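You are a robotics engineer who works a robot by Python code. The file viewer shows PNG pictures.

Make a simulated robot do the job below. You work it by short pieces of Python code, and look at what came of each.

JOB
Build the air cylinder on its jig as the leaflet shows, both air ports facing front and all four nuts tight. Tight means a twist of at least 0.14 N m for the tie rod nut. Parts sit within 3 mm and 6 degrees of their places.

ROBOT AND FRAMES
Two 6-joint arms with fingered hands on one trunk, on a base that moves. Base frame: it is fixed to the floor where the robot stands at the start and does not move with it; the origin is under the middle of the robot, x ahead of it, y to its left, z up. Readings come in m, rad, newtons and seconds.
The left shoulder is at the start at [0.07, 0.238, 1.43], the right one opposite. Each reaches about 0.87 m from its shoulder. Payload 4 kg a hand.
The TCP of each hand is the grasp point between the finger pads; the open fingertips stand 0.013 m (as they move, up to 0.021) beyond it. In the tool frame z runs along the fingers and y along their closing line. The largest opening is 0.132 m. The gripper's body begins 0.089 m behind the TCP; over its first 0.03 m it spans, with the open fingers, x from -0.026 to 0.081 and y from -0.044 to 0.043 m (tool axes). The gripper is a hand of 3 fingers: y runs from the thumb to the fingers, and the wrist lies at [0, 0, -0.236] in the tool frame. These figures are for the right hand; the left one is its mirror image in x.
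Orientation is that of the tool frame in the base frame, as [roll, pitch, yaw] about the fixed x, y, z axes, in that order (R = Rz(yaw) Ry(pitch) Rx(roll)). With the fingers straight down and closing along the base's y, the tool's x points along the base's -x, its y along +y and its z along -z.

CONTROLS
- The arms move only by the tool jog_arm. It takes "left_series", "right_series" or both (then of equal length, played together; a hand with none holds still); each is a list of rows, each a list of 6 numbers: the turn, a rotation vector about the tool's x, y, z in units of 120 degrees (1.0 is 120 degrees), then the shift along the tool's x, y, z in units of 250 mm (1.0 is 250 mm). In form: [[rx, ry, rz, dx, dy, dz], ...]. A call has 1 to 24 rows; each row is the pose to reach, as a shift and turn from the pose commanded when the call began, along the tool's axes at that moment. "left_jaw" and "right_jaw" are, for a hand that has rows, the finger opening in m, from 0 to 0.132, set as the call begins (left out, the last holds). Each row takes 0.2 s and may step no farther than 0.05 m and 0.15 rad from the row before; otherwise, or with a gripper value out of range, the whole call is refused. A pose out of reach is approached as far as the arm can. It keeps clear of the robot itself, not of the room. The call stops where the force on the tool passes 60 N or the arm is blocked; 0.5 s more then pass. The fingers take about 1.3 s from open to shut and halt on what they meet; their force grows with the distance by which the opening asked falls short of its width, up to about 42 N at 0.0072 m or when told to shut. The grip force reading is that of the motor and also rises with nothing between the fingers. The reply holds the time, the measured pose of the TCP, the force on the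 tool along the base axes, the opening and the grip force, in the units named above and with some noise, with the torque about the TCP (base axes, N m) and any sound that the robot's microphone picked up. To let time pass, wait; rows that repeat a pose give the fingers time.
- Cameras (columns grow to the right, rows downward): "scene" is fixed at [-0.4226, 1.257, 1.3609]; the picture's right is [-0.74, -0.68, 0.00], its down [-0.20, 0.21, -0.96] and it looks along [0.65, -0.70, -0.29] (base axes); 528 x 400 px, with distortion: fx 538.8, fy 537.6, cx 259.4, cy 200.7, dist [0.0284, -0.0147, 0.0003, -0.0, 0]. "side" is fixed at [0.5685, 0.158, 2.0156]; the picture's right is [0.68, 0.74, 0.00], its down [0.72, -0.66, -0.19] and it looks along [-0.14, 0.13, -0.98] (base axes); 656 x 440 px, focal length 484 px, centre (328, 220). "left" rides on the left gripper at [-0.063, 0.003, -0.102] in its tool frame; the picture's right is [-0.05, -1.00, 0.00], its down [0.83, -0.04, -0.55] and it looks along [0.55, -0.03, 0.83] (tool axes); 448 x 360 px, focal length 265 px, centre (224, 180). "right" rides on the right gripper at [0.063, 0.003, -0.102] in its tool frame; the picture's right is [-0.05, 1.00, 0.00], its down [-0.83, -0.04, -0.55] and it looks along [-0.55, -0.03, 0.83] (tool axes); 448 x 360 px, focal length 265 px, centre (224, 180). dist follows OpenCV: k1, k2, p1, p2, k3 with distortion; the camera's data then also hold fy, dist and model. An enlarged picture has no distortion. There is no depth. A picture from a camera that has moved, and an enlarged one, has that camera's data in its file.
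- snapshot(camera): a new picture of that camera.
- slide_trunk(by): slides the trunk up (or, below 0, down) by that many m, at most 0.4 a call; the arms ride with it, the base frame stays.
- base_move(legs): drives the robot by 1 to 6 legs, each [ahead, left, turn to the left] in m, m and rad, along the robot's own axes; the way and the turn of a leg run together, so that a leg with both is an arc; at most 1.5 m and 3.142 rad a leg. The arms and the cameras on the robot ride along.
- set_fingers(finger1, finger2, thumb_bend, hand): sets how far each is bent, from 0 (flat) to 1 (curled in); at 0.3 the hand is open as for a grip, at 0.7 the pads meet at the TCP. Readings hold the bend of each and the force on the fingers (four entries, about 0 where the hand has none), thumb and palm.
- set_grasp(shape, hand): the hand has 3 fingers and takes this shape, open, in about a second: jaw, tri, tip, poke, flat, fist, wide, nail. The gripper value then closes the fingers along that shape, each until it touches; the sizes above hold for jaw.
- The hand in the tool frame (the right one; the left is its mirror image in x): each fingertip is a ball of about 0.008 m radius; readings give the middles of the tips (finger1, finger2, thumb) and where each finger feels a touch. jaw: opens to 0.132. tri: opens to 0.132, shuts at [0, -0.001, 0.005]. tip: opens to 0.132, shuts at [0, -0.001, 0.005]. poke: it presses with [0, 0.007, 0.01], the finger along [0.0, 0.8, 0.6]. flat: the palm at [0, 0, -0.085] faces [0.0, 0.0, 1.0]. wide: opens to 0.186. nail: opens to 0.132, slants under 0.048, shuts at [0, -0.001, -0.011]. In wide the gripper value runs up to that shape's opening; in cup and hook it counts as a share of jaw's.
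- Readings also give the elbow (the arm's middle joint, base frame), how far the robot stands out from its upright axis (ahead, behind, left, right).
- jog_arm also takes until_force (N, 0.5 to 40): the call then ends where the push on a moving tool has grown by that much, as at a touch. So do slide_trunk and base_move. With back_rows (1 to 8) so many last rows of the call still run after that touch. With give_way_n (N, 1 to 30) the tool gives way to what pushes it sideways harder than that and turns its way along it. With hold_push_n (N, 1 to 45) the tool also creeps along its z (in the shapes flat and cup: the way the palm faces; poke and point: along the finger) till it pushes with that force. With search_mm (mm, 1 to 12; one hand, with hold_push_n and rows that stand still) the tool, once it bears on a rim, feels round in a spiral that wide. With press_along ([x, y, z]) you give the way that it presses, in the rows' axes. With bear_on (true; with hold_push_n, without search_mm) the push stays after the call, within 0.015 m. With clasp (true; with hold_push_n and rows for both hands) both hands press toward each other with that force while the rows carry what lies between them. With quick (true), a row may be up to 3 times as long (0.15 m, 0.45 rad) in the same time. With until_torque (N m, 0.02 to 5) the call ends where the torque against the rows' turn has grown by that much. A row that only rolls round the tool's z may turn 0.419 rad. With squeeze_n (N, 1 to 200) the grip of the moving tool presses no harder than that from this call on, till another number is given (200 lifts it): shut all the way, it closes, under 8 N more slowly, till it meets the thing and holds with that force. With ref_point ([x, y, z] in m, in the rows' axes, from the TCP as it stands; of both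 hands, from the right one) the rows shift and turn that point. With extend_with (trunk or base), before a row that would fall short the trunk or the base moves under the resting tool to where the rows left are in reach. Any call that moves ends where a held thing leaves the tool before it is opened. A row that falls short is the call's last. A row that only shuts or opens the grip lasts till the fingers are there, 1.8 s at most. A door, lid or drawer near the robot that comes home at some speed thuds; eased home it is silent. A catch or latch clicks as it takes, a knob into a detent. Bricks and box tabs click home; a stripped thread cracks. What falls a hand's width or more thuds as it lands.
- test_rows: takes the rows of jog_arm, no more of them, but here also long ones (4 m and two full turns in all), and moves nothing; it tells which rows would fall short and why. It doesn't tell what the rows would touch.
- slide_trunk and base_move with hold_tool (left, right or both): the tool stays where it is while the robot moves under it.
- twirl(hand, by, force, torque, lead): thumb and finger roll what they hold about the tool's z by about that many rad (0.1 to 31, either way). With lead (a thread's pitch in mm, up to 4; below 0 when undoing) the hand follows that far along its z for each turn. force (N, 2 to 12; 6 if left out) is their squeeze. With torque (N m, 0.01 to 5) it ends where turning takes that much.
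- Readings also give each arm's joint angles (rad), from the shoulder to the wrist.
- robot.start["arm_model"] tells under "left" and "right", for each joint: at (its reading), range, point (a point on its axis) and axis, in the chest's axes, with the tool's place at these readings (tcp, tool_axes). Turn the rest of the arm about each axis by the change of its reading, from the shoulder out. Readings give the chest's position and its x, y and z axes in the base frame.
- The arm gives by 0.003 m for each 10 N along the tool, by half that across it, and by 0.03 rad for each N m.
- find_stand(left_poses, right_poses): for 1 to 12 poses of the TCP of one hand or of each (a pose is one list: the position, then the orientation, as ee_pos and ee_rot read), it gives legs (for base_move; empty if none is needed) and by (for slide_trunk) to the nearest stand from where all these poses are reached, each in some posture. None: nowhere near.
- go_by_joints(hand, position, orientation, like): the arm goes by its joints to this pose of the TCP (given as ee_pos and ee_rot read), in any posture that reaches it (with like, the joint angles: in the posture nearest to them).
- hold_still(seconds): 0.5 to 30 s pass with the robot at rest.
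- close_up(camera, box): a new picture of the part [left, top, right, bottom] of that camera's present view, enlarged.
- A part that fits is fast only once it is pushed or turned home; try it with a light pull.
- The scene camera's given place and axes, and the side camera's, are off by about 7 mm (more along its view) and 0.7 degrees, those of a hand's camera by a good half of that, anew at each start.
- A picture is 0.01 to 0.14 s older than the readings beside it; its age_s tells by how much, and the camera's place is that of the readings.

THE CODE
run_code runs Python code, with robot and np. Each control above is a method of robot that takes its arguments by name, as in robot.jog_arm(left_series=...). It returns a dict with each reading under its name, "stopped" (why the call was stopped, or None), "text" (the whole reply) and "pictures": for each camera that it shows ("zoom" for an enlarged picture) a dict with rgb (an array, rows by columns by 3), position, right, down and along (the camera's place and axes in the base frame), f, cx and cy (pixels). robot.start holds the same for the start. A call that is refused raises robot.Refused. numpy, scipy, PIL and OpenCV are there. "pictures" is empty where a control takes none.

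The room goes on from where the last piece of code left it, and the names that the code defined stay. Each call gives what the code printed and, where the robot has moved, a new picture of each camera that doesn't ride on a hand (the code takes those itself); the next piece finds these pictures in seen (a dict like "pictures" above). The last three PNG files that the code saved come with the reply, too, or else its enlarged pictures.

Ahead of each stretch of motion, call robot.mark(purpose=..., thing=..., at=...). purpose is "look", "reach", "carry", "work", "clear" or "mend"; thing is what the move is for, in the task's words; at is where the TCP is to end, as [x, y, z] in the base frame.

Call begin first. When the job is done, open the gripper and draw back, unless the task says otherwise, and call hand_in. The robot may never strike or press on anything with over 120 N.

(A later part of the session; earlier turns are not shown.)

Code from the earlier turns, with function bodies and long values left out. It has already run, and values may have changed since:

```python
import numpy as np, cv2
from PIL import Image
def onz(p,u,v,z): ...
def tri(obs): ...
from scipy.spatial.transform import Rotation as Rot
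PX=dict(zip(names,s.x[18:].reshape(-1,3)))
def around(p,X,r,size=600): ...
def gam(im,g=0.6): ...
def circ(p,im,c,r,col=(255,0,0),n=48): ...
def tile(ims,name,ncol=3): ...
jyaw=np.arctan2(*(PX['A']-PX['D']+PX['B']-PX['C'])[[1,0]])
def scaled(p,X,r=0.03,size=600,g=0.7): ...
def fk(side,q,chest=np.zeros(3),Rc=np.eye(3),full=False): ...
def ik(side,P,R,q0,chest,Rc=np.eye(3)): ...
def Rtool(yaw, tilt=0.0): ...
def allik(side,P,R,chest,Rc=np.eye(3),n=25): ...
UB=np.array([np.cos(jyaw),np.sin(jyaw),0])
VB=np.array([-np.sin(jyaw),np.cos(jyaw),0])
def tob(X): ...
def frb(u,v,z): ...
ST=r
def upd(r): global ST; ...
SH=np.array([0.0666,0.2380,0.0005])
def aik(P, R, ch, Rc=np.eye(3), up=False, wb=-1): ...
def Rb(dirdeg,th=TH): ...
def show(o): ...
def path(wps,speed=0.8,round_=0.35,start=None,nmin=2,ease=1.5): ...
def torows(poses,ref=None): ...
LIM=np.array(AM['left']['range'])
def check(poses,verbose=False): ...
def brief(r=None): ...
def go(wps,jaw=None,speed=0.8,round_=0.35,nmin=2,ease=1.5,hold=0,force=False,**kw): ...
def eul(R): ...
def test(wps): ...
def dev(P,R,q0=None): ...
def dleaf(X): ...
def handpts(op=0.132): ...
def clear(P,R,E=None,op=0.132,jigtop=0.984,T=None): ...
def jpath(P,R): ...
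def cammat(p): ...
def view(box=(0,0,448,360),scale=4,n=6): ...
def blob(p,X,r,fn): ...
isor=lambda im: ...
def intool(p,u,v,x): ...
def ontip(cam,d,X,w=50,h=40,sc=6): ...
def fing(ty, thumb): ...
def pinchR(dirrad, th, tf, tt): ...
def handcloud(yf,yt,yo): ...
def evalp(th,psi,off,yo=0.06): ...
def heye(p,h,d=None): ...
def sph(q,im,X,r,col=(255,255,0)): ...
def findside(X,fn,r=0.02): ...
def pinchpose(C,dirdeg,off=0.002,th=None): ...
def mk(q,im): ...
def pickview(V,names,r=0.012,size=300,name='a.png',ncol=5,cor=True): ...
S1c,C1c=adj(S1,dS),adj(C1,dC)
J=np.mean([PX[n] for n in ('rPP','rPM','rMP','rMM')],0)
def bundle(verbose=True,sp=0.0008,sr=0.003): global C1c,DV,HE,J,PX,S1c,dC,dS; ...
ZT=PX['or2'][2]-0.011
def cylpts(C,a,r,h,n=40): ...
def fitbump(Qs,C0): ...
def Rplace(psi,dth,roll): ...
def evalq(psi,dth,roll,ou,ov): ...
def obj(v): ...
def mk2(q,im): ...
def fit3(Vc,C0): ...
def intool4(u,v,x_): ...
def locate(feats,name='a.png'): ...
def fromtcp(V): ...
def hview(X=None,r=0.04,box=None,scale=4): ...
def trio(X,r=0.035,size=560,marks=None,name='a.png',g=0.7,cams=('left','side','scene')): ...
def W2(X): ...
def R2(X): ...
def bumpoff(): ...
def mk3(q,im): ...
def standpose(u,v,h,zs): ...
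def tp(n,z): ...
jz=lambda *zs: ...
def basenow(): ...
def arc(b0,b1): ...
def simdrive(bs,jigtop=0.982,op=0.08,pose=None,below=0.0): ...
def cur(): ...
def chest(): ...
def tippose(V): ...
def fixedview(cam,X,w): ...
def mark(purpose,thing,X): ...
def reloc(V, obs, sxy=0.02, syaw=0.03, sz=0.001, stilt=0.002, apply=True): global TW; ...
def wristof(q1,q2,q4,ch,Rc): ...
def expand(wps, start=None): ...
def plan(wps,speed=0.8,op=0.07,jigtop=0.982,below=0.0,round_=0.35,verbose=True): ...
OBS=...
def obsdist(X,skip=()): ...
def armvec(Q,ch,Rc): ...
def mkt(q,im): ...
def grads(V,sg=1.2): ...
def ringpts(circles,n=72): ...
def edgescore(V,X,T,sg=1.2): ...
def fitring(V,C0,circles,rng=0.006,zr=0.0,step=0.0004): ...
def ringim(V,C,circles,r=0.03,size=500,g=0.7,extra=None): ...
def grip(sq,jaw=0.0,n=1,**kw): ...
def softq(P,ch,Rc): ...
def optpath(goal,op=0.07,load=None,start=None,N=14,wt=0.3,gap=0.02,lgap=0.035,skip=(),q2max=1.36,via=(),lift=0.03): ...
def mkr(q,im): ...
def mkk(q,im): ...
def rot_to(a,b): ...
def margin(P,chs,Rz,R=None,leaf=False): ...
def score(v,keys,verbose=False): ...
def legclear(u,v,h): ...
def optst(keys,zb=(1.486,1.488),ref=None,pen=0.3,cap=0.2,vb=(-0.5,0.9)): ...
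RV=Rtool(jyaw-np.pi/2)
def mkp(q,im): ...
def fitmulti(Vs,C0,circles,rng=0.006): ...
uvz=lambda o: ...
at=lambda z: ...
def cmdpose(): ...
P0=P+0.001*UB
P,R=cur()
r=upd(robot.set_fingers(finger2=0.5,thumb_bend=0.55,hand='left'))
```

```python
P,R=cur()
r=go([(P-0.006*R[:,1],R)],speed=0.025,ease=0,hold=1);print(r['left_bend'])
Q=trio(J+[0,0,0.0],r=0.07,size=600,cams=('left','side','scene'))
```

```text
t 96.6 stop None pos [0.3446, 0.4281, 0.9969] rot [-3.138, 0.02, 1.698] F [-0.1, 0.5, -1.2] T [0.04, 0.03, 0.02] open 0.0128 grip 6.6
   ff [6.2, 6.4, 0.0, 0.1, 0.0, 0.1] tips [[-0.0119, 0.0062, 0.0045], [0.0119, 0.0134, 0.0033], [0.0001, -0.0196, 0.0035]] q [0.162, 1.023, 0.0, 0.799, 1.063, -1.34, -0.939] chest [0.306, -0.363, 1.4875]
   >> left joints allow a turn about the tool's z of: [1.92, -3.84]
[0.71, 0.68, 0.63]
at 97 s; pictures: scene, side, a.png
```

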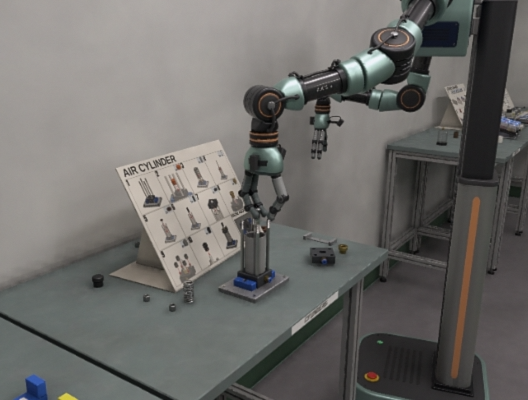

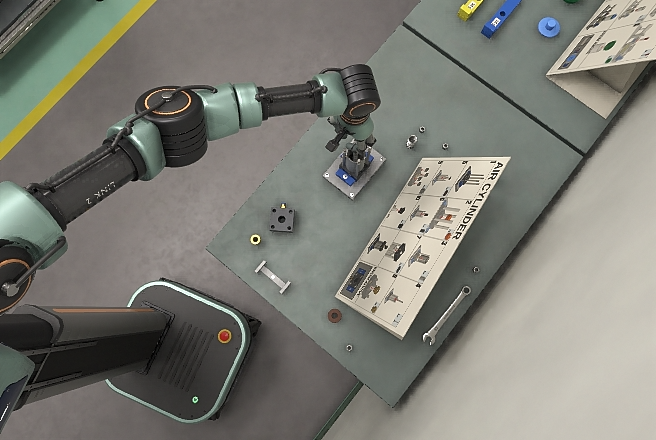

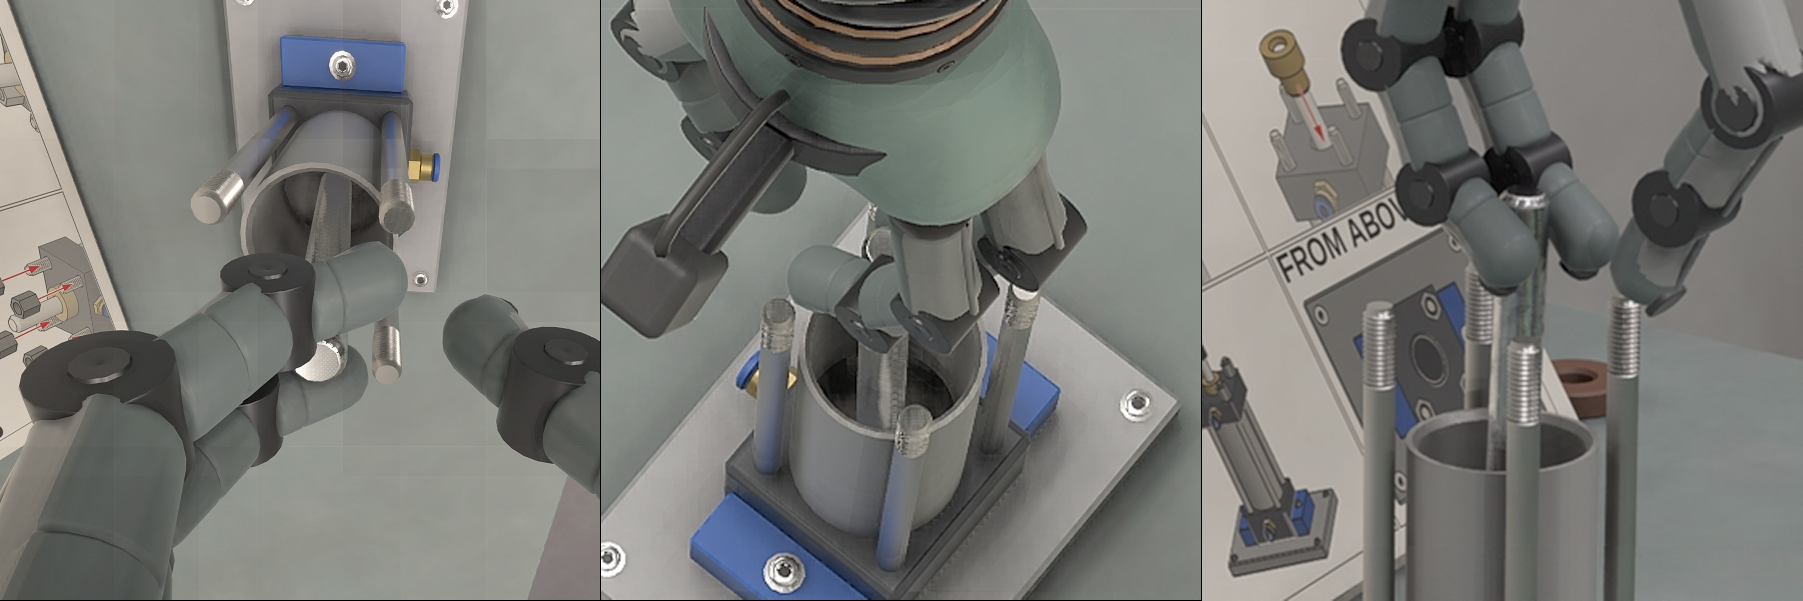

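```python
r=upd(robot.set_fingers(finger2=0.5,hand='left'));brief();print(r['left_bend'])
Q=trio(J+[0,0,0.0],r=0.07,size=600,cams=('left','side','scene'))
```

```text
t 97.5 stop None pos [0.3446, 0.4282, 0.9968] rot [-3.138, 0.02, 1.698] F [0.0, 0.6, -0.6] T [0.04, 0.01, 0.03] open 0.0186 grip 6.1
   ff [5.8, 6.0, 0.0, 0.0, 0.1, 0.1] tips [[-0.0117, 0.0058, 0.0046], [0.0117, 0.021, 0.002], [-0.0001, -0.0256, 0.0041]] q [0.162, 1.023, 0.0, 0.799, 1.063, -1.34, -0.939] chest [0.306, -0.3629, 1.4875]
[0.71, 0.63, 0.6]
at 98 s; pictures: scene, side, a.png
```

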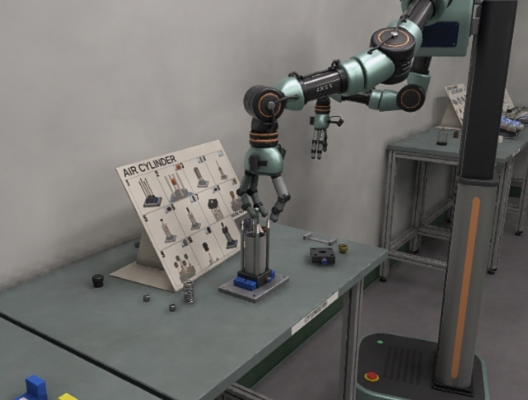

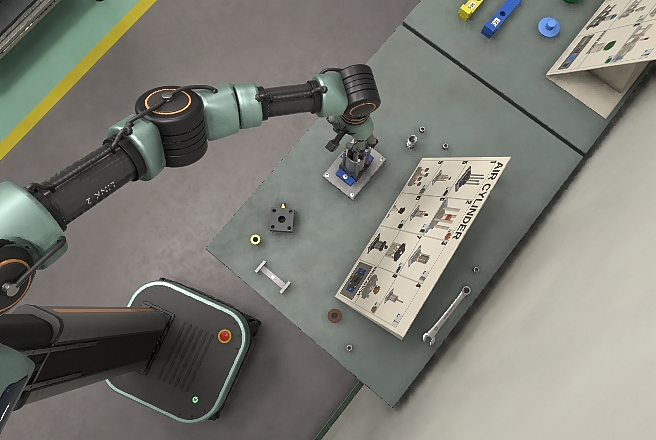

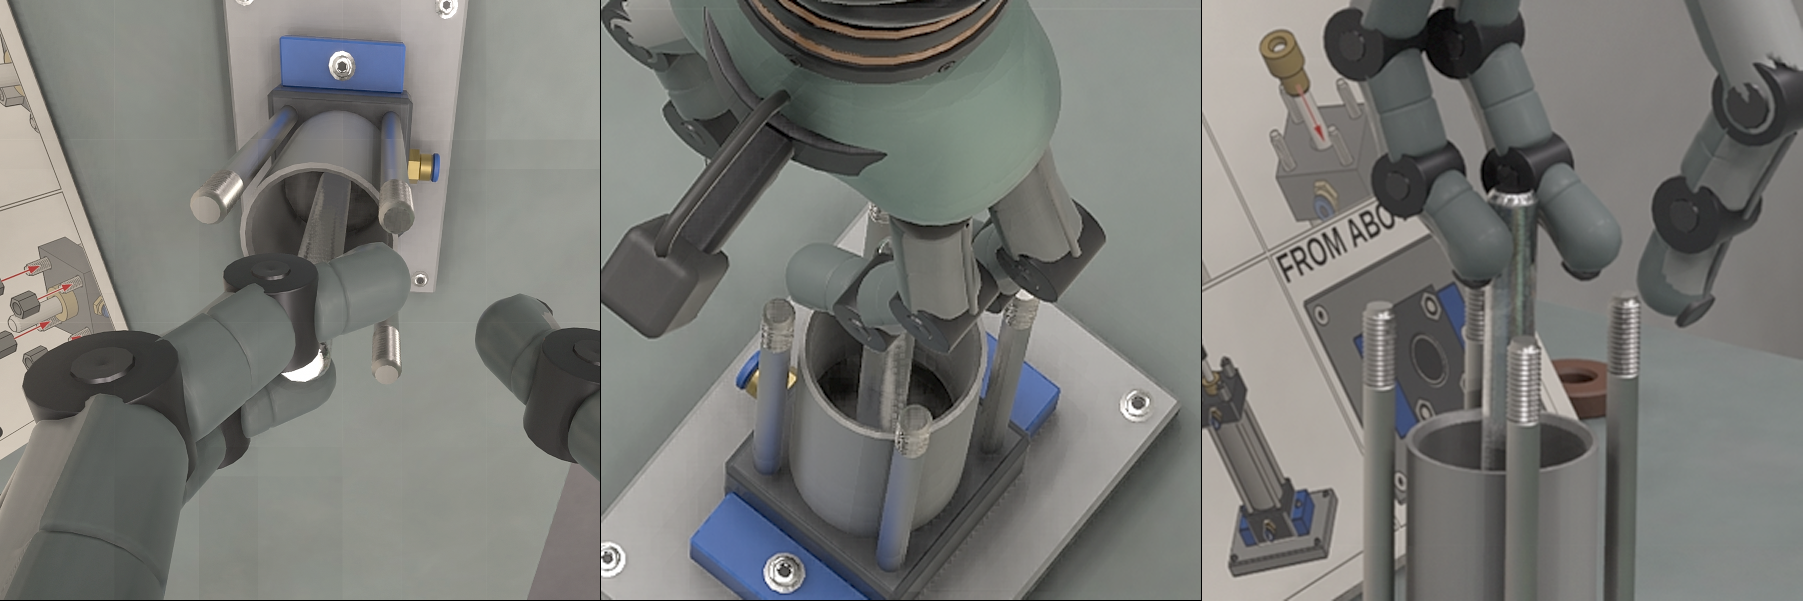

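```python
for k in range(2):
    r=upd(robot.set_fingers(finger2=0.53,hand='left'));brief();print(r['left_bend'])
    if max(r['left_finger forces'][:2])<0.8: break
Q=trio(J+[0,0,0.0],r=0.07,size=600,cams=('left','side','scene'))
```

```text
t 98.8 stop None pos [0.3446, 0.428, 0.9974] rot [-3.14, 0.02, 1.698] F [-0.2, -0.5, 1.1] T [0.02, 0.04, 0.01] open 0.0184 grip 0.2
   ff [0.2, 0.0, 0.0, 0.0, 0.1, 0.0] tips [[-0.0117, 0.0058, 0.0046], [0.0116, 0.0356, 0.0033], [0.0007, -0.0273, 0.0041]] q [0.162, 1.023, 0.0, 0.799, 1.063, -1.342, -0.941] chest [0.306, -0.3633, 1.4875]
[0.71, 0.53, 0.6]
at 99 s; pictures: scene, side, a.png
```

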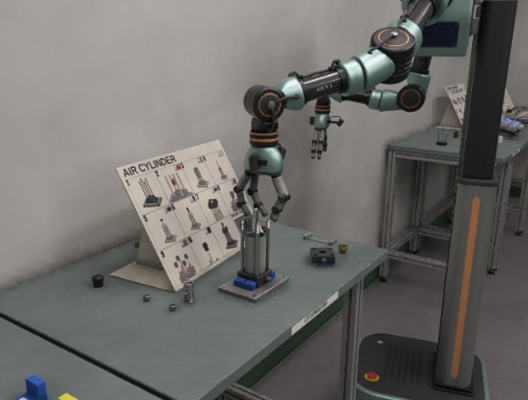

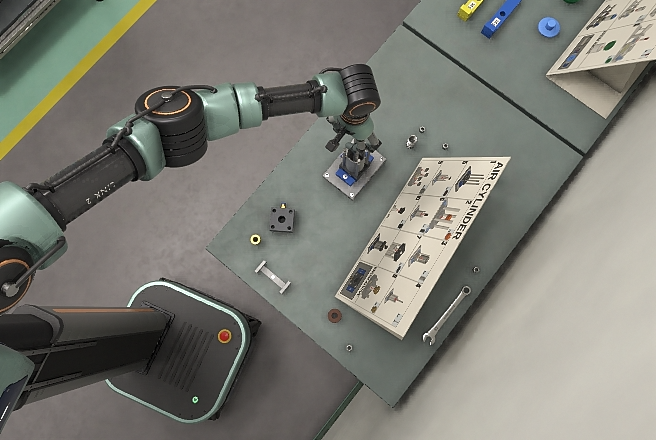

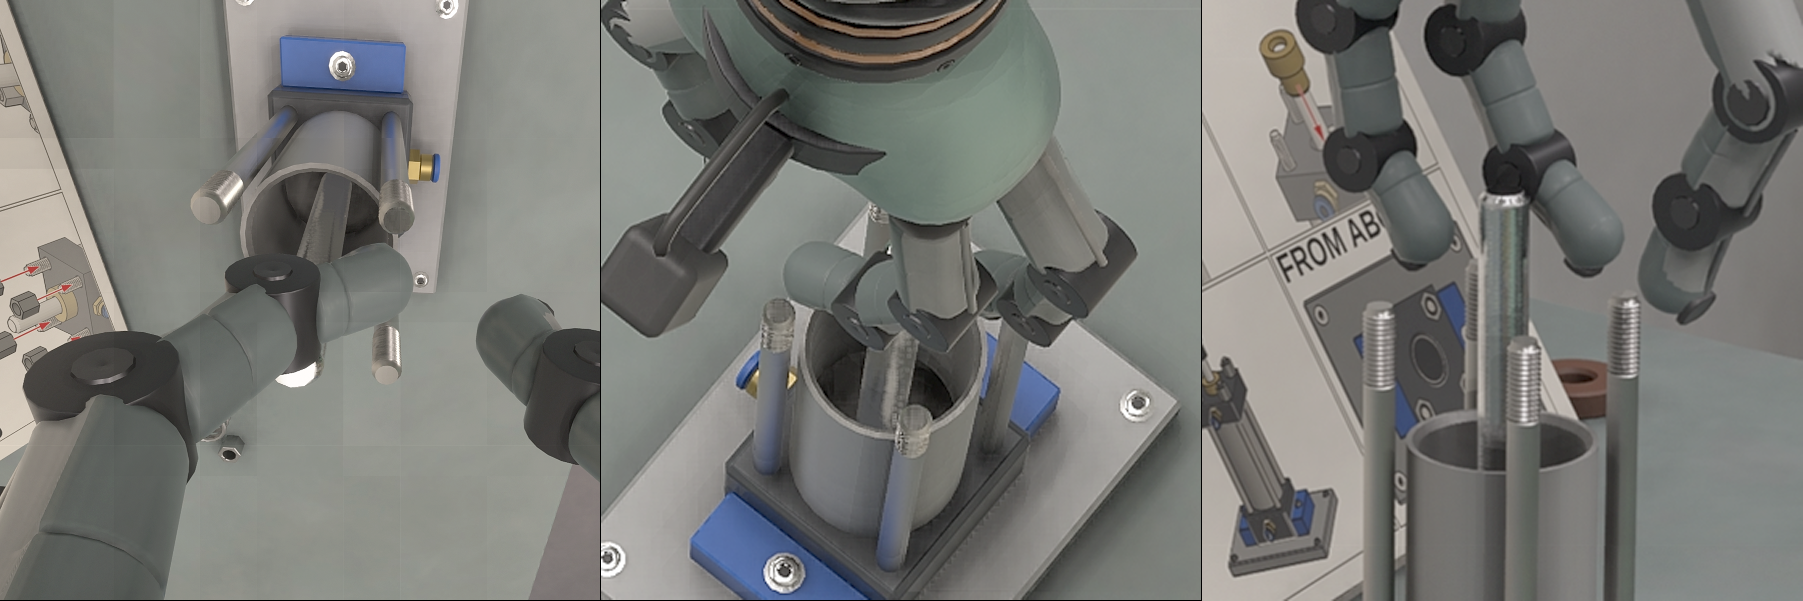

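```python
P,R=cur();OBS['piston']=(J[:2],0.008,1.007)
WA=PX['washer'].copy();Rg=Rtool(jyaw+np.radians(-85));G=(np.r_[WA[:2],ZT+0.042],Rg);print(show(aik(*G,*chest())),clear(*G,aik(*G,*chest())[1],op=0.05).round(3))
A=(P+[0,0,0.032]-0.004*R[:,0],R)
w=[A]+optpath(G,op=0.05,start=A,wt=0.6,lgap=0.03,via=[frb(0.2,0.2,1.0),frb(0.28,0.05,0.92)]);ps=path(w,0.8);print(len(ps),check(ps))
mark('reach','brown washer',np.r_[WA[:2],ZT+0.014])
r=go(w,jaw=0.046,speed=0.8,hold=2,squeeze_n=6);print(cur()[0]-G[0])
V=hview(WA,0.04);csw=[(0.0162,0),(0.0076,0)]
C,sc=fitring(V,WA,csw,rng=0.006,zr=0.003);print(C,sc,C-WA)
Q=trio(J+[0,0,0.0],r=0.05,size=600,cams=('side','scene'),name='b.png')
tile([ringim(V,C,csw,0.04,700)],'a.png')
```

```text
(array([ 0.23,  0.23,  0.  ,  1.13,  0.22, -1.37, -0.29]), array([ 0.33, -0.  ,  1.19]), array([0.59, 0.15, 1.1 ])) [0.019 0.296 0.204 0.027]
opt: leaf 0.019 obs [0.008 0.017 0.031 0.061 0.095 0.116 0.107 0.105 0.095 0.083 0.069 0.058 0.048 0.038 0.028 0.022] q2max 1.11 q6max 1.54 tiltmax 2.0
  uvz [[0.131, 0.389, 1.029], [0.17, 0.325, 1.0], [0.204, 0.258, 0.975], [0.234, 0.193, 0.953], [0.261, 0.134, 0.933], [0.286, 0.088, 0.914], [0.312, 0.062, 0.895], [0.339, 0.066, 0.874]]
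15 True
t 103.5 stop None pos [0.6018, 0.1418, 0.8641] rot [3.135, -0.003, 1.779] F [0.5, 1.1, -0.1] T [0.01, 0.01, 0.02] open 0.0455 grip 0.0
   ff [0.0, 0.0, 0.1, 0.0, 0.1, 0.0] tips [[-0.0119, 0.0315, 0.005], [0.0116, 0.0308, 0.005], [0.0006, -0.0321, 0.004]] q [0.218, 0.236, 0.0, 1.15, 0.236, -1.37, -0.295] chest [0.3074, -0.3655, 1.4878]
   >> left joints allow a turn about the tool's z of: [2.618, -3.316]
[ 0.00075132  0.0031596  -0.00006557]
[0.58871093 0.15316617 0.83046943] 0.5684317641416164 [0.00099567 0.00072801 0.00101567]
at 104 s; pictures: scene, side, b.png, a.png
```

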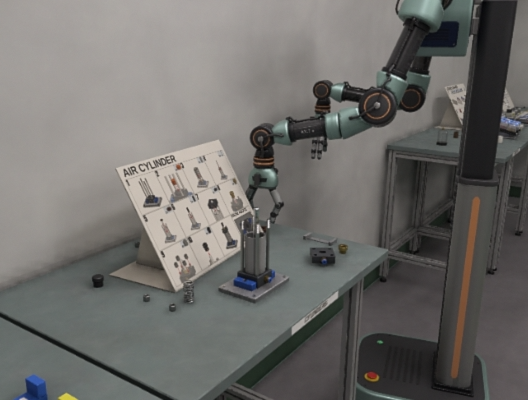

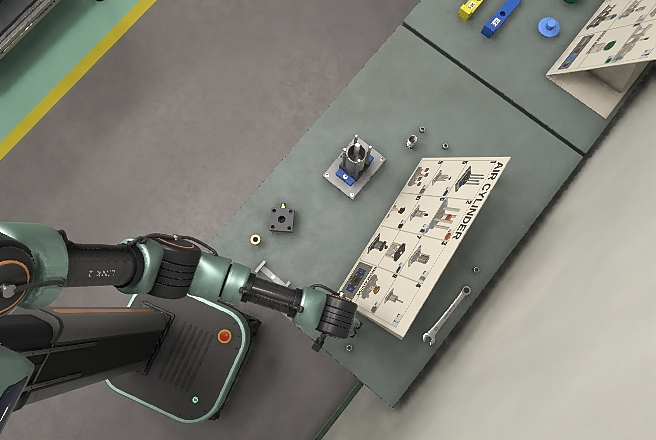

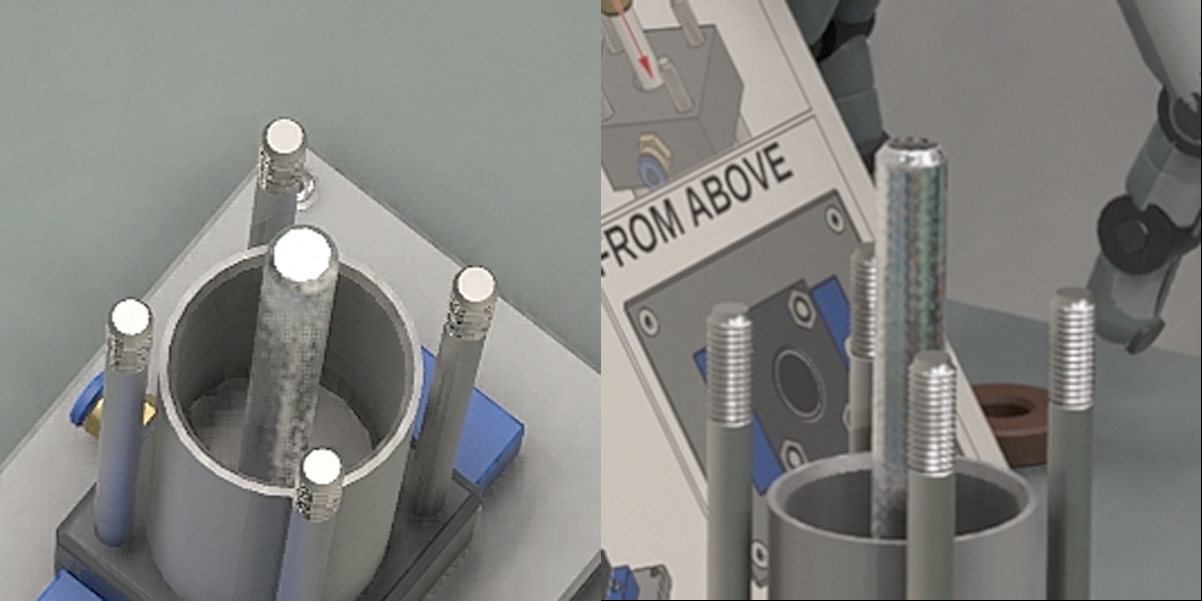

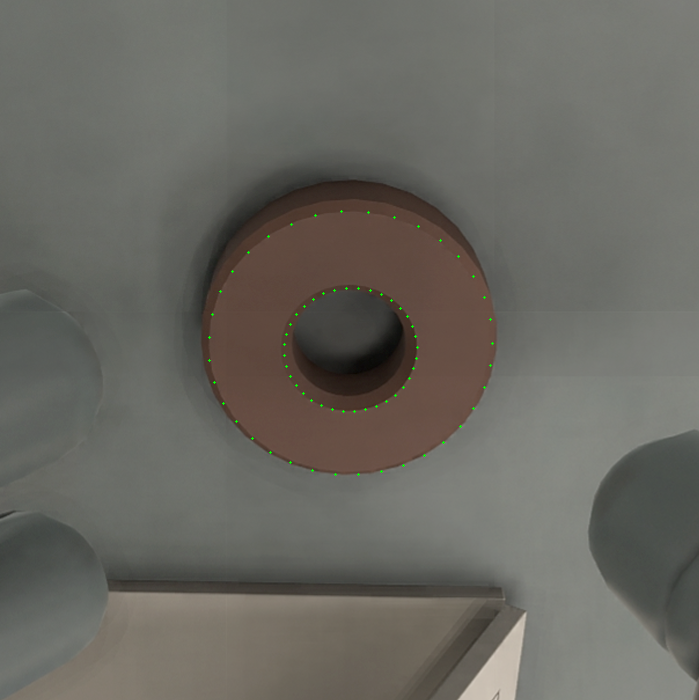

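```python
PR,e=tri([(Q[0],302,254),(Q[1],313,145)]);print('piston top',PR,uvz(PR-J),e);PX['rodtop']=PR
Pg=np.r_[C[:2],ZT+0.0135]-0.002*Rg[:,1]
r=go([(Pg+[0,0,0.012],Rg),(Pg+[0,0,-0.005],Rg)],speed=0.1,ease=0,round_=0.05,until_force=2.5);print(cur()[0]-Pg)
r=grip(6,hold_push_n=2)
V=hview(C,0.04);tile([gam(V['rgb'],0.7)],'a.png')
```

```text
piston top [0.3473766  0.43903209 1.00818234] [-0.5 -1.8 27.2] [5.368791383923438e-06, 5.368791383930863e-06]
t 105.9 stop stopped in row 8 (left hand): the force on the tool changed by as much as was asked; the commanded pose now lies on the row's line, as far along as the tool got pos [0.6002, 0.1366, 0.8344] rot [-3.14, 0.001, 1.778] F [-0.2, -0.1, 1.7] T [0.0, -0.04, -0.02] open 0.0454 grip 0.2
   ff [0.1, 0.8, 0.0, 0.0, 0.0, 0.0] tips [[-0.0119, 0.0315, 0.005], [0.0116, 0.0308, 0.005], [0.0006, -0.0321, 0.004]] q [0.253, 0.213, 0.0, 1.011, 0.218, -1.274, -0.316] chest [0.3074, -0.3655, 1.4878]
   >> left joints allow a turn about the tool's z of: [2.618, -3.316] | stopped in row 8 (left hand): the force on the tool changed by as much as was asked; the commanded pose now lies on the row's line, as far along as the tool got
[ 0.00020222 -0.00234597 -0.00126557]
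t 107.5 stop None pos [0.5982, 0.1365, 0.8337] rot [-3.139, 0.001, 1.778] F [0.5, 0.5, 0.6] T [0.0, -0.01, -0.01] open 0.0275 grip 6.0
   ff [2.2, 2.9, 0.1, 0.1, 5.3, 0.0] tips [[-0.0119, 0.0209, 0.0049], [0.0118, 0.0217, 0.0048], [0.0005, -0.0209, 0.0041]] q [0.251, 0.213, 0.0, 1.012, 0.218, -1.276, -0.316] chest [0.3072, -0.3656, 1.4878]
   >> left joints allow a turn about the tool's z of: [2.618, -3.316]
at 108 s; pictures: scene, side, a.png
```

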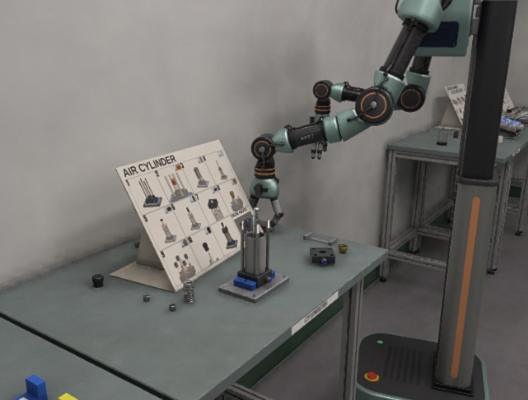

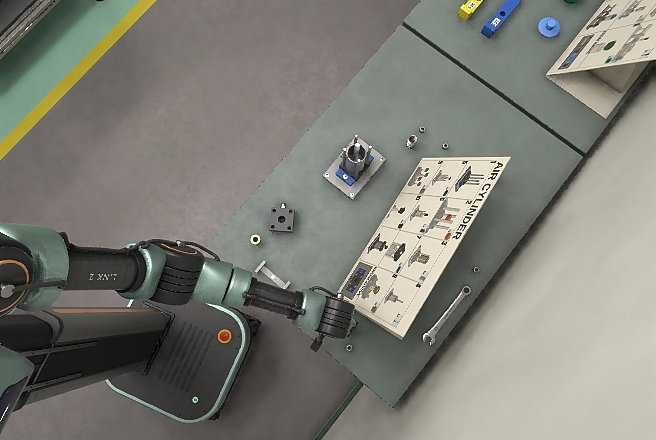

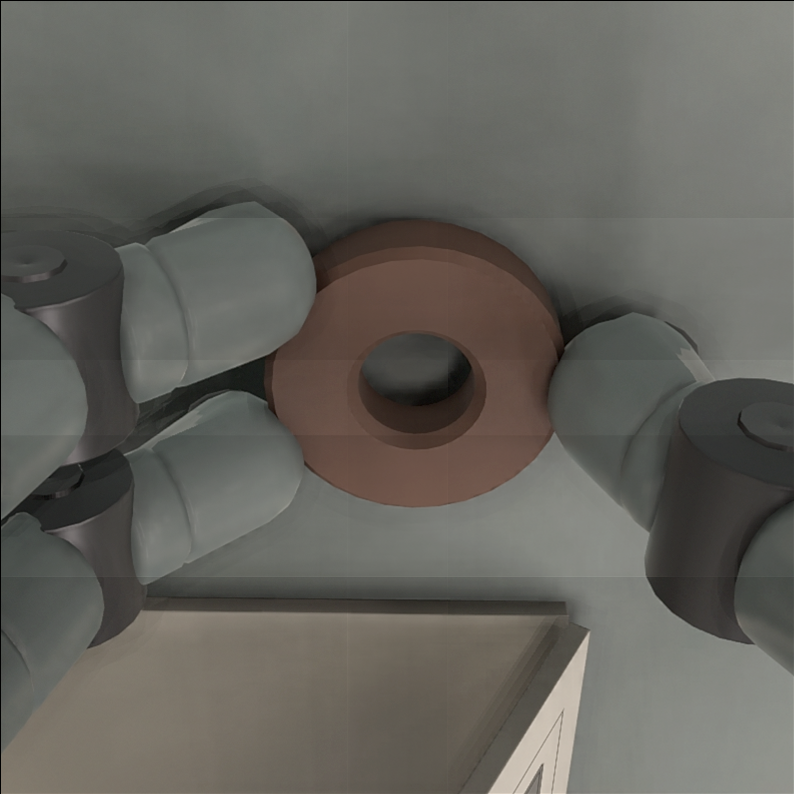

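```python
OBS.pop('washer');P,R=cur();cw=np.array([0,0.002,0.0045])
Rn=RV@Rot.from_rotvec([0,0,np.radians(-15)]).as_matrix()
G=(PR+[0,0,0.017]-Rn@cw,Rn);A=(P+[0,0,0.022]-0.004*VB,R);load=np.array([[0,0.002,0.0,0.014]])
w=[A]+optpath(G,op=0.03,load=load,start=A,wt=1.0,lgap=0.03,via=[frb(0.28,0.06,0.92),frb(0.19,0.25,1.02)]);ps=path(w,0.7);print(len(ps),check(ps))
mark('carry','brown washer',np.r_[J[:2],0.965])
r=go(w,speed=0.7,hold=2);P,R=cur();print(P-G[0]);CP=cmdpose()
V16=hview(box=(110,0,340,240),scale=4);Image.fromarray(gam(V16['rgb'],0.8)).save('b.png')
Q=trio(PR+[0,0,0.005],r=0.04,size=700,cams=('side','scene'))
```

```text
opt: leaf 0.024 obs [0.018 0.029 0.04  0.051 0.062 0.073 0.083 0.093 0.103 0.114 0.122 0.099 0.064 0.031 0.017 0.009] q2max 1.05 q6max 1.51 tiltmax 1.0
  uvz [[0.348, 0.069, 0.856], [0.325, 0.06, 0.878], [0.301, 0.075, 0.9], [0.278, 0.114, 0.92], [0.256, 0.168, 0.941], [0.231, 0.23, 0.963], [0.203, 0.296, 0.987], [0.17, 0.361, 1.015]]
16 True
t 110.8 stop stopped in row 15 (left hand): the held thing left the tool; the commanded pose is now the measured one pos [0.4121, 0.3677, 1.0008] rot [-3.128, 0.01, 1.93] F [-0.3, 0.0, 1.0] T [0.03, 0.04, 0.01] open 0.0135 grip 0.0
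   ff [0.1, 0.1, 0.0, 0.1, 0.1, 0.1] tips [[-0.0116, 0.015, 0.0048], [0.0114, 0.0149, 0.0049], [-0.0002, -0.0145, 0.0037]] q [0.056, 0.976, 0.0, 1.147, 1.002, -1.407, -0.401] chest [0.3069, -0.3652, 1.4879]
   >> left joints allow a turn about the tool's z of: [2.618, -3.316] | heard: thud | stopped in row 15 (left hand): the held thing left the tool; the commanded pose is now the measured one
[ 0.04900854 -0.06036478 -0.02888234]
cmd-meas mm [ 0.3 -1.2  0.1] mrad [-1.9  1.5  3.8] rms 5.97
at 112 s; pictures: scene, side, b.png, a.png
```

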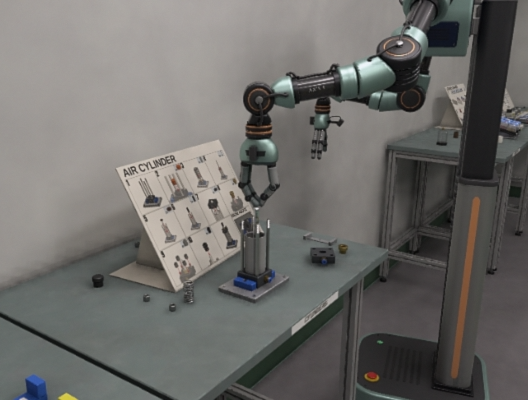

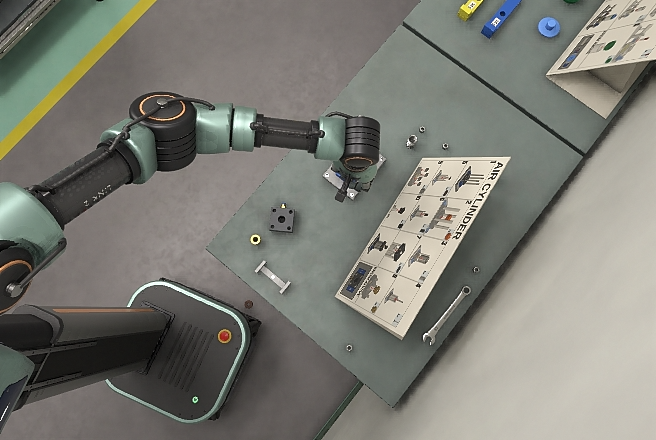

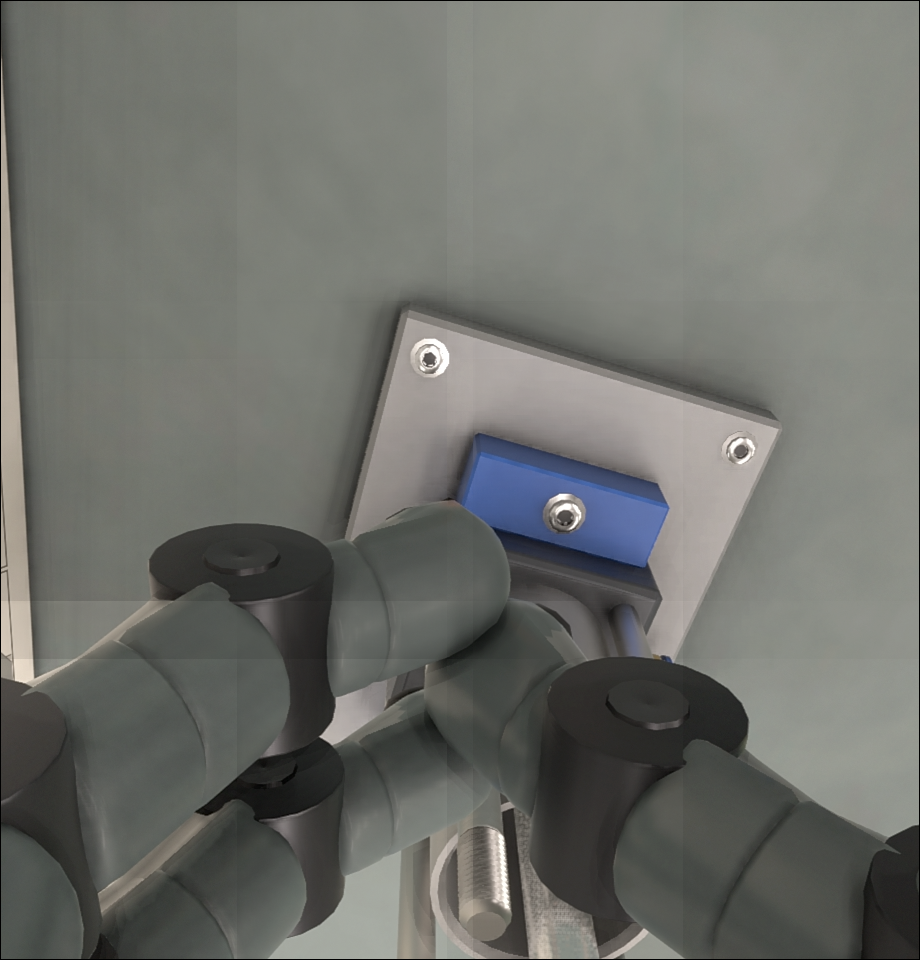

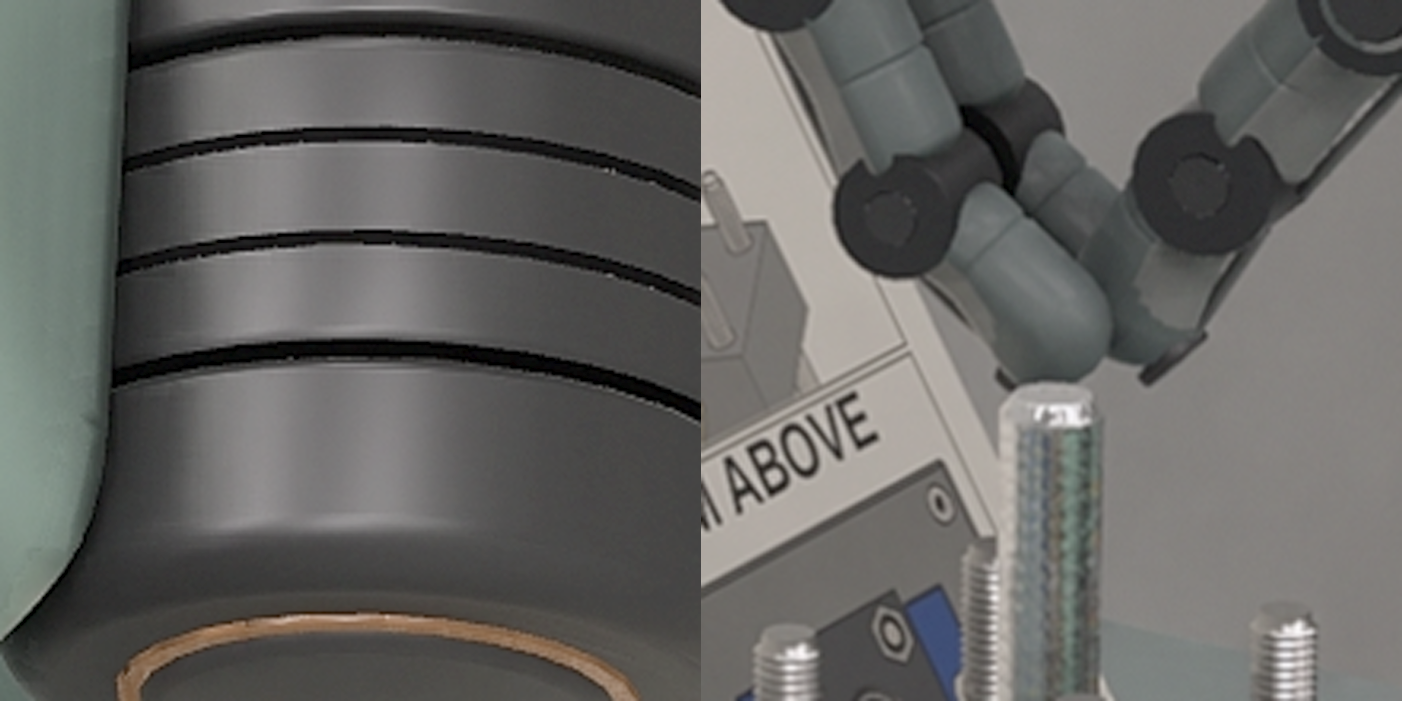

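```python
r1=robot.snapshot(camera='side'); r2=robot.snapshot(camera='scene')
from PIL import Image
Image.fromarray(r1['pictures']['side']['rgb']).resize((1312,880),Image.LANCZOS).save('side_now.png')
Image.fromarray(r2['pictures']['scene']['rgb']).resize((1056,800),Image.LANCZOS).save('scene_now.png')
print(r1['text'])
```

```text
taken
at 112 s; pictures: side_now.png, scene_now.png
```

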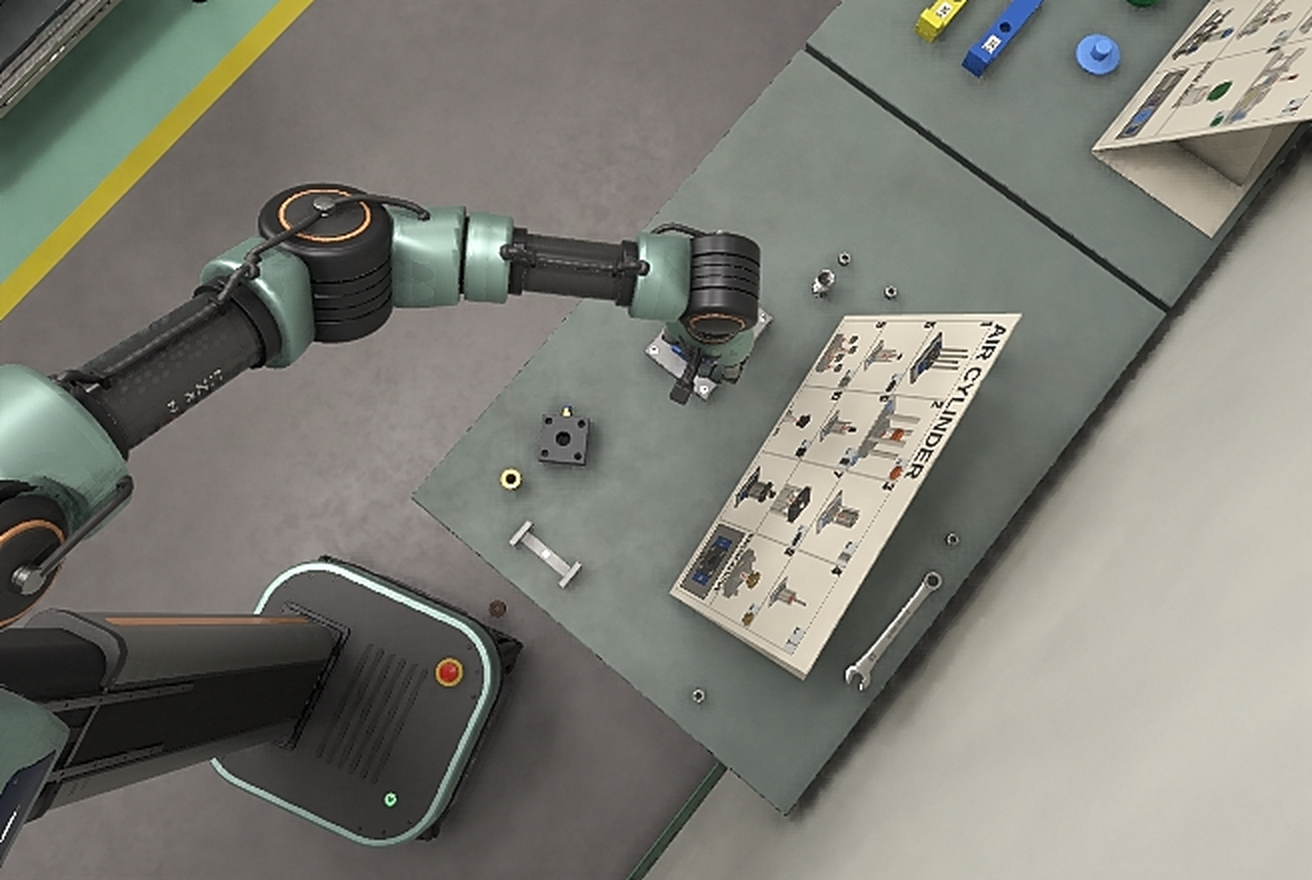

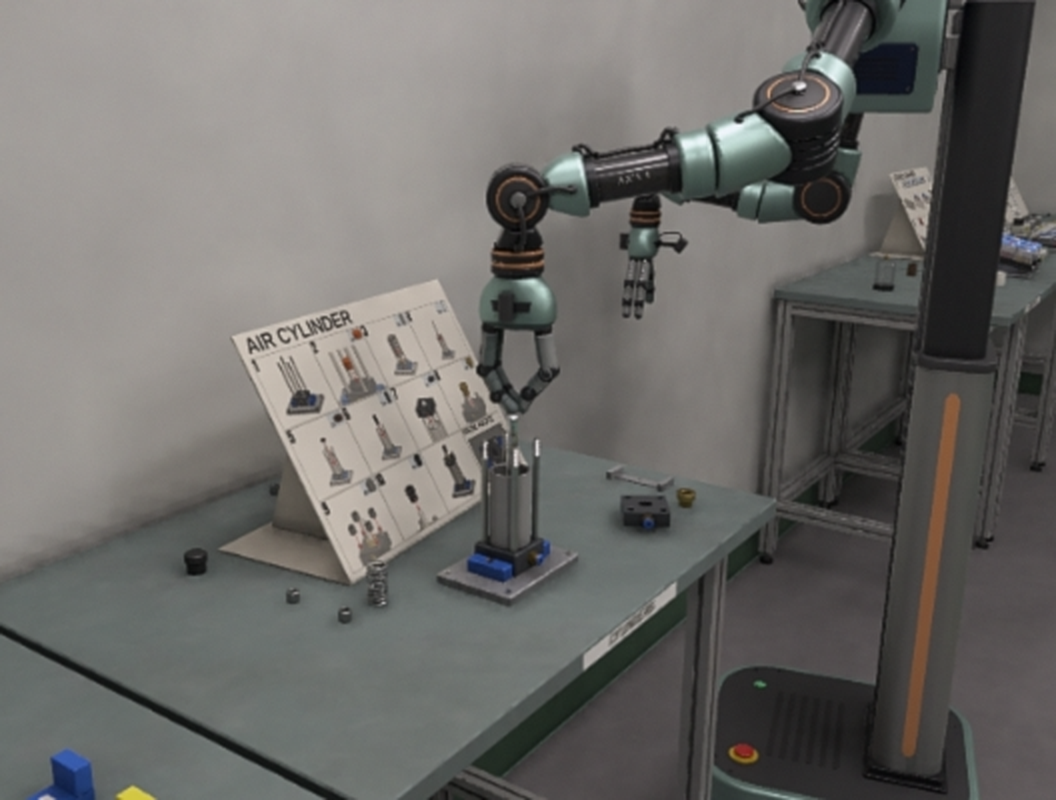

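```python
X=onz(S1c,248.7,303.7,0.008);print(X,tob(X))
p=fixedview('side',X,22)
print(p['rgb'].shape)
Image.fromarray(gam(p['rgb'],0.7)).resize((880,880),Image.LANCZOS).save('a.png')
print({k:v for k,v in ST.items() if k not in('text','pictures')})
```

```text
[-0.07117702  0.39321086  0.008     ] [-0.26798711  0.40574683  0.008     ]
(264, 264, 3)
{'stopped': 'stopped in row 15 (left hand): the held thing left the tool; the commanded pose is now the measured one', 'clock': 110.8, 'left_ee_pos': [0.4121, 0.3677, 1.0008], 'left_ee_rot': [-3.128, 0.01, 1.93], 'left_force': [-0.3, 0.0, 1.0], 'left_ft_torque': [0.03, 0.04, 0.01], 'left_opening': 0.0135, 'left_grasp_force': 0.0, 'left_shape': 'tip', 'left_bend': [0.66, 0.66, 0.66], 'left_finger forces': [0.1, 0.1, 0.0, 0.1, 0.1, 0.1], 'left_fingertips': [[-0.0116, 0.015, 0.0048], [0.0114, 0.0149, 0.0049], [-0.0002, -0.0145, 0.0037]], 'left_joint angles': [0.056, 0.976, 0.0, 1.147, 1.002, -1.407, -0.401], 'left_elbow': [0.2069, 0.1408, 1.3103], 'right_ee_pos': [0.7986, -0.4122, 0.9491], 'right_ee_rot': [-3.141, 0.0, -2.735], 'right_force': [-0.5, -0.7, -0.5], 'right_ft_torque': [-0.02, 0.01, 0.03], 'right_opening': 0.1318, 'right_grasp_force': 0.0, 'right_shape': 'jaw', 'right_bend': [0.3, 0.3, 0.3], 'right_finger forces': [0.1, 0.0, 0.0, 0.0, 0.0, 0.0], 'right_fingertips': [[0.011, 0.0747, 0.0049], [-0.0119, 0.0747, 0.0054], [0.0005, -0.0749, 0.0034]], 'right_joint angles': [0.051, -0.002, 0.0, 1.669, -0.003, -1.717, -1.573], 'right_elbow': [0.5036, -0.5378, 1.1704], "left joints allow a turn about the tool's z of": [2.618, -3.316], 'trunk travel left (down, up)': [-0.934, 0.006], 'robot x, y, heading': [0.3052, -0.3667, 0.403], 'stands out': [0.472, 0.267, 0.682, 0.322], 'chest position': [0.3069, -0.3652, 1.4879], 'chest axes':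 [[0.9191, 0.3939, -0.0019], [-0.3939, 0.9191, -0.0006], [0.0015, 0.0013, 1.0]], 'heard': 'thud', 'stopped in row 15 (left hand)': 'the held thing left the tool; the commanded pose is now the measured one'}
at 112 s; pictures: a.png
```

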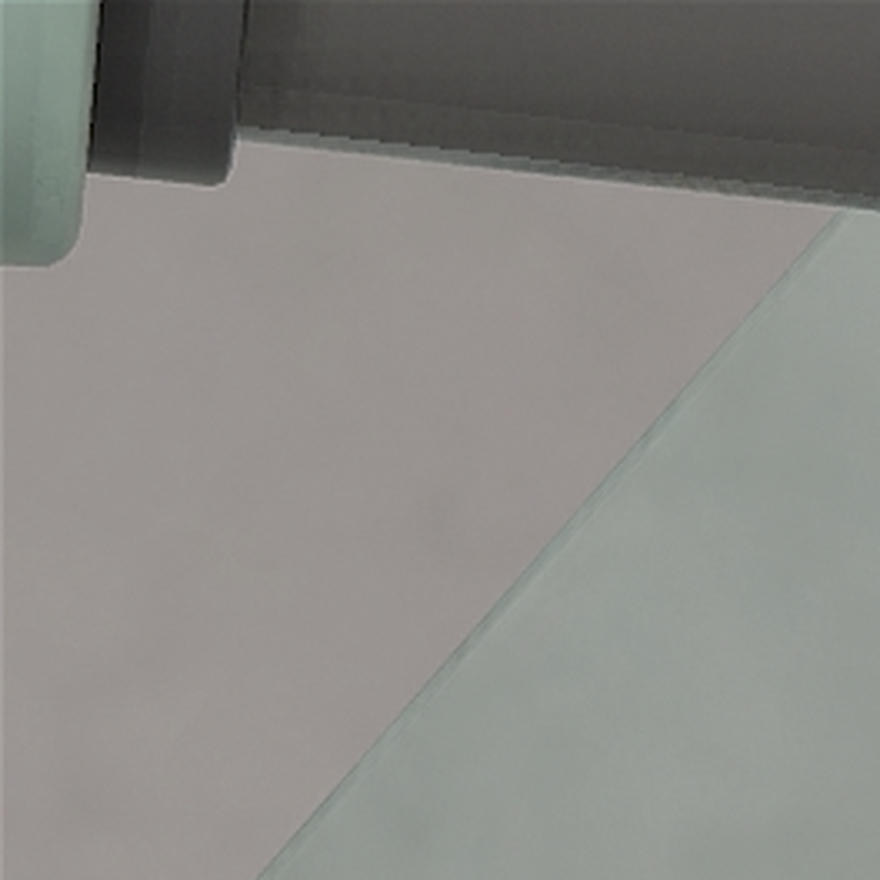

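```python
print(S1c['f'],S1c['cx'],S1c['cy'],S1c['position'],S1c['rgb'].shape)
k=S1c['f']/484
X=onz(S1c,S1c['cx']+(248.7-328)*k,S1c['cy']+(303.7-220)*k,0.008);print(X,tob(X))
p=fixedview('side',X,22)
print(p['rgb'].shape)
Image.fromarray(gam(p['rgb'],0.7)).resize((880,880),Image.LANCZOS).save('a.png')
```

```text
2901.0 588.0 660.0 [0.57018641 0.15658279 2.02246033] (1740, 1860, 3)
[ 0.32619029 -0.07814542  0.008     ] [ 0.05944153 -0.11662086  0.008     ]
(264, 263, 3)
at 112 s; pictures: a.png
```

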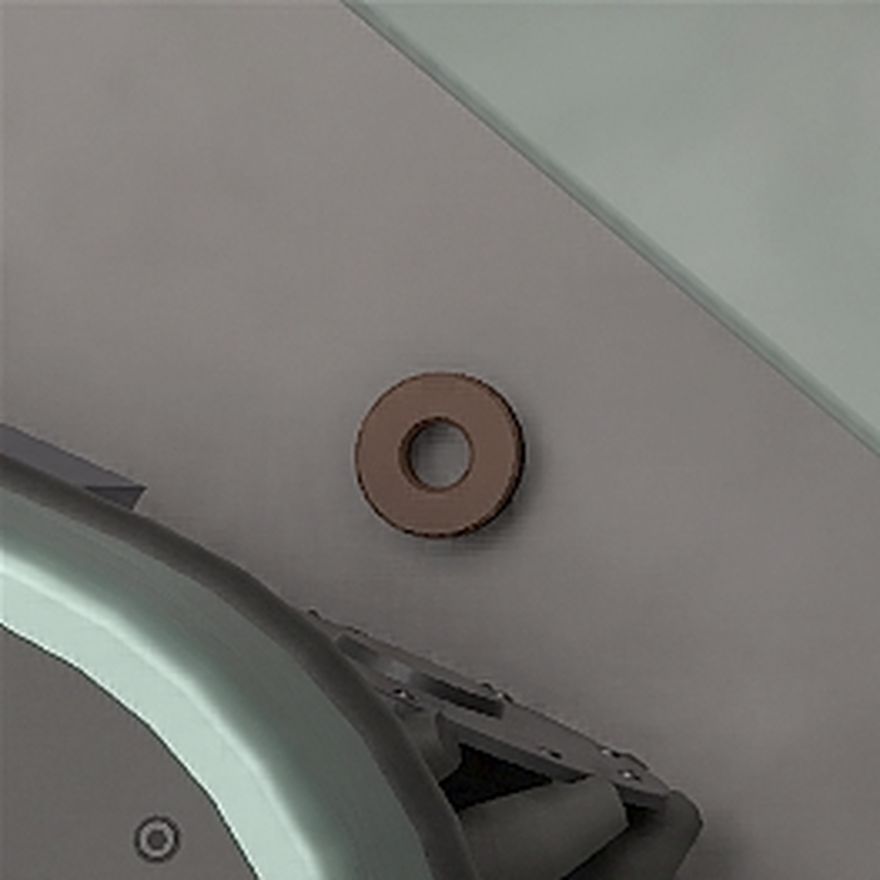

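```python
Cw,sc=fitring(p,X,[(0.0167,0.0),(0.007,0.0)],rng=0.008) if False else (None,None)
print(OBS.keys())
WF=onz(p,437/880*263,454/880*264,0.008);print('washer',WF,tob(WF))
kc=C1c['f']/538.8
for nm,(a,b) in dict(leg1=(765/2,563/2),leg2=(985/2,548/2)).items():
    Xl=onz(C1c,C1c['cx']+(a-259.4)*kc,C1c['cy']+(b-200.7)*kc,0.0);print(nm,tob(Xl).round(2))
b=basenow();print(b)
def rob(X,b=None):
    b=basenow() if b is None else b;d=tob(X)-[b[0],b[1],0];c,s_=np.cos(b[2]),np.sin(b[2]);return np.array([c*d[0]+s_*d[1],-s_*d[0]+c*d[1],d[2]])
def unrob(x,b=None):
    b=basenow() if b is None else b;c,s_=np.cos(b[2]),np.sin(b[2]);return frb(b[0]+c*x[0]-s_*x[1],b[1]+s_*x[0]+c*x[1],x[2])
print('washer in robot frame',rob(WF))
for uvp,z in (((310,612),0.12),((700,825),0.1),((140,487),0.1)):
    print('wheel pt',rob(onz(p,uvp[0]/880*263,uvp[1]/880*264,z)).round(3))
print(SH,LIM)
print(robot.find_stand(left_poses=[[*R2(WF+[0,0,0.005]),-3.1416,0,1.93]])['text'])
```

```text
dict_keys(['rods', 'base', 'spring', 'head', 'bush', 'nut1', 'nut2', 'nut3', 'nut4', 'cap', 'piston'])
washer [ 0.32769503 -0.08070092  0.008     ] [ 0.0605735  -0.11936193  0.008     ]
leg1 [ 0.57 -1.51  0.  ]
leg2 [ 0.07 -2.02  0.  ]
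[-0.00426152 -0.39065338  0.28130965]
washer in robot frame [0.13760085 0.2426286  0.008     ]
wheel pt [0.146 0.212 0.12 ]
wheel pt [0.229 0.204 0.1  ]
wheel pt [0.102 0.219 0.1  ]
[0.0666 0.238  0.0005] [[-1.15192  2.96706]
 [-0.40143  2.56563]
 [ 0.       0.     ]
 [ 0.03491  2.51327]
 [-2.86234  2.86234]
 [-2.00713  2.00713]
 [-3.00197  3.00197]]
legs: [[0.0, -0.075, 0.0]]
by: -0.8
at 112 s; pictures: scene, side
```

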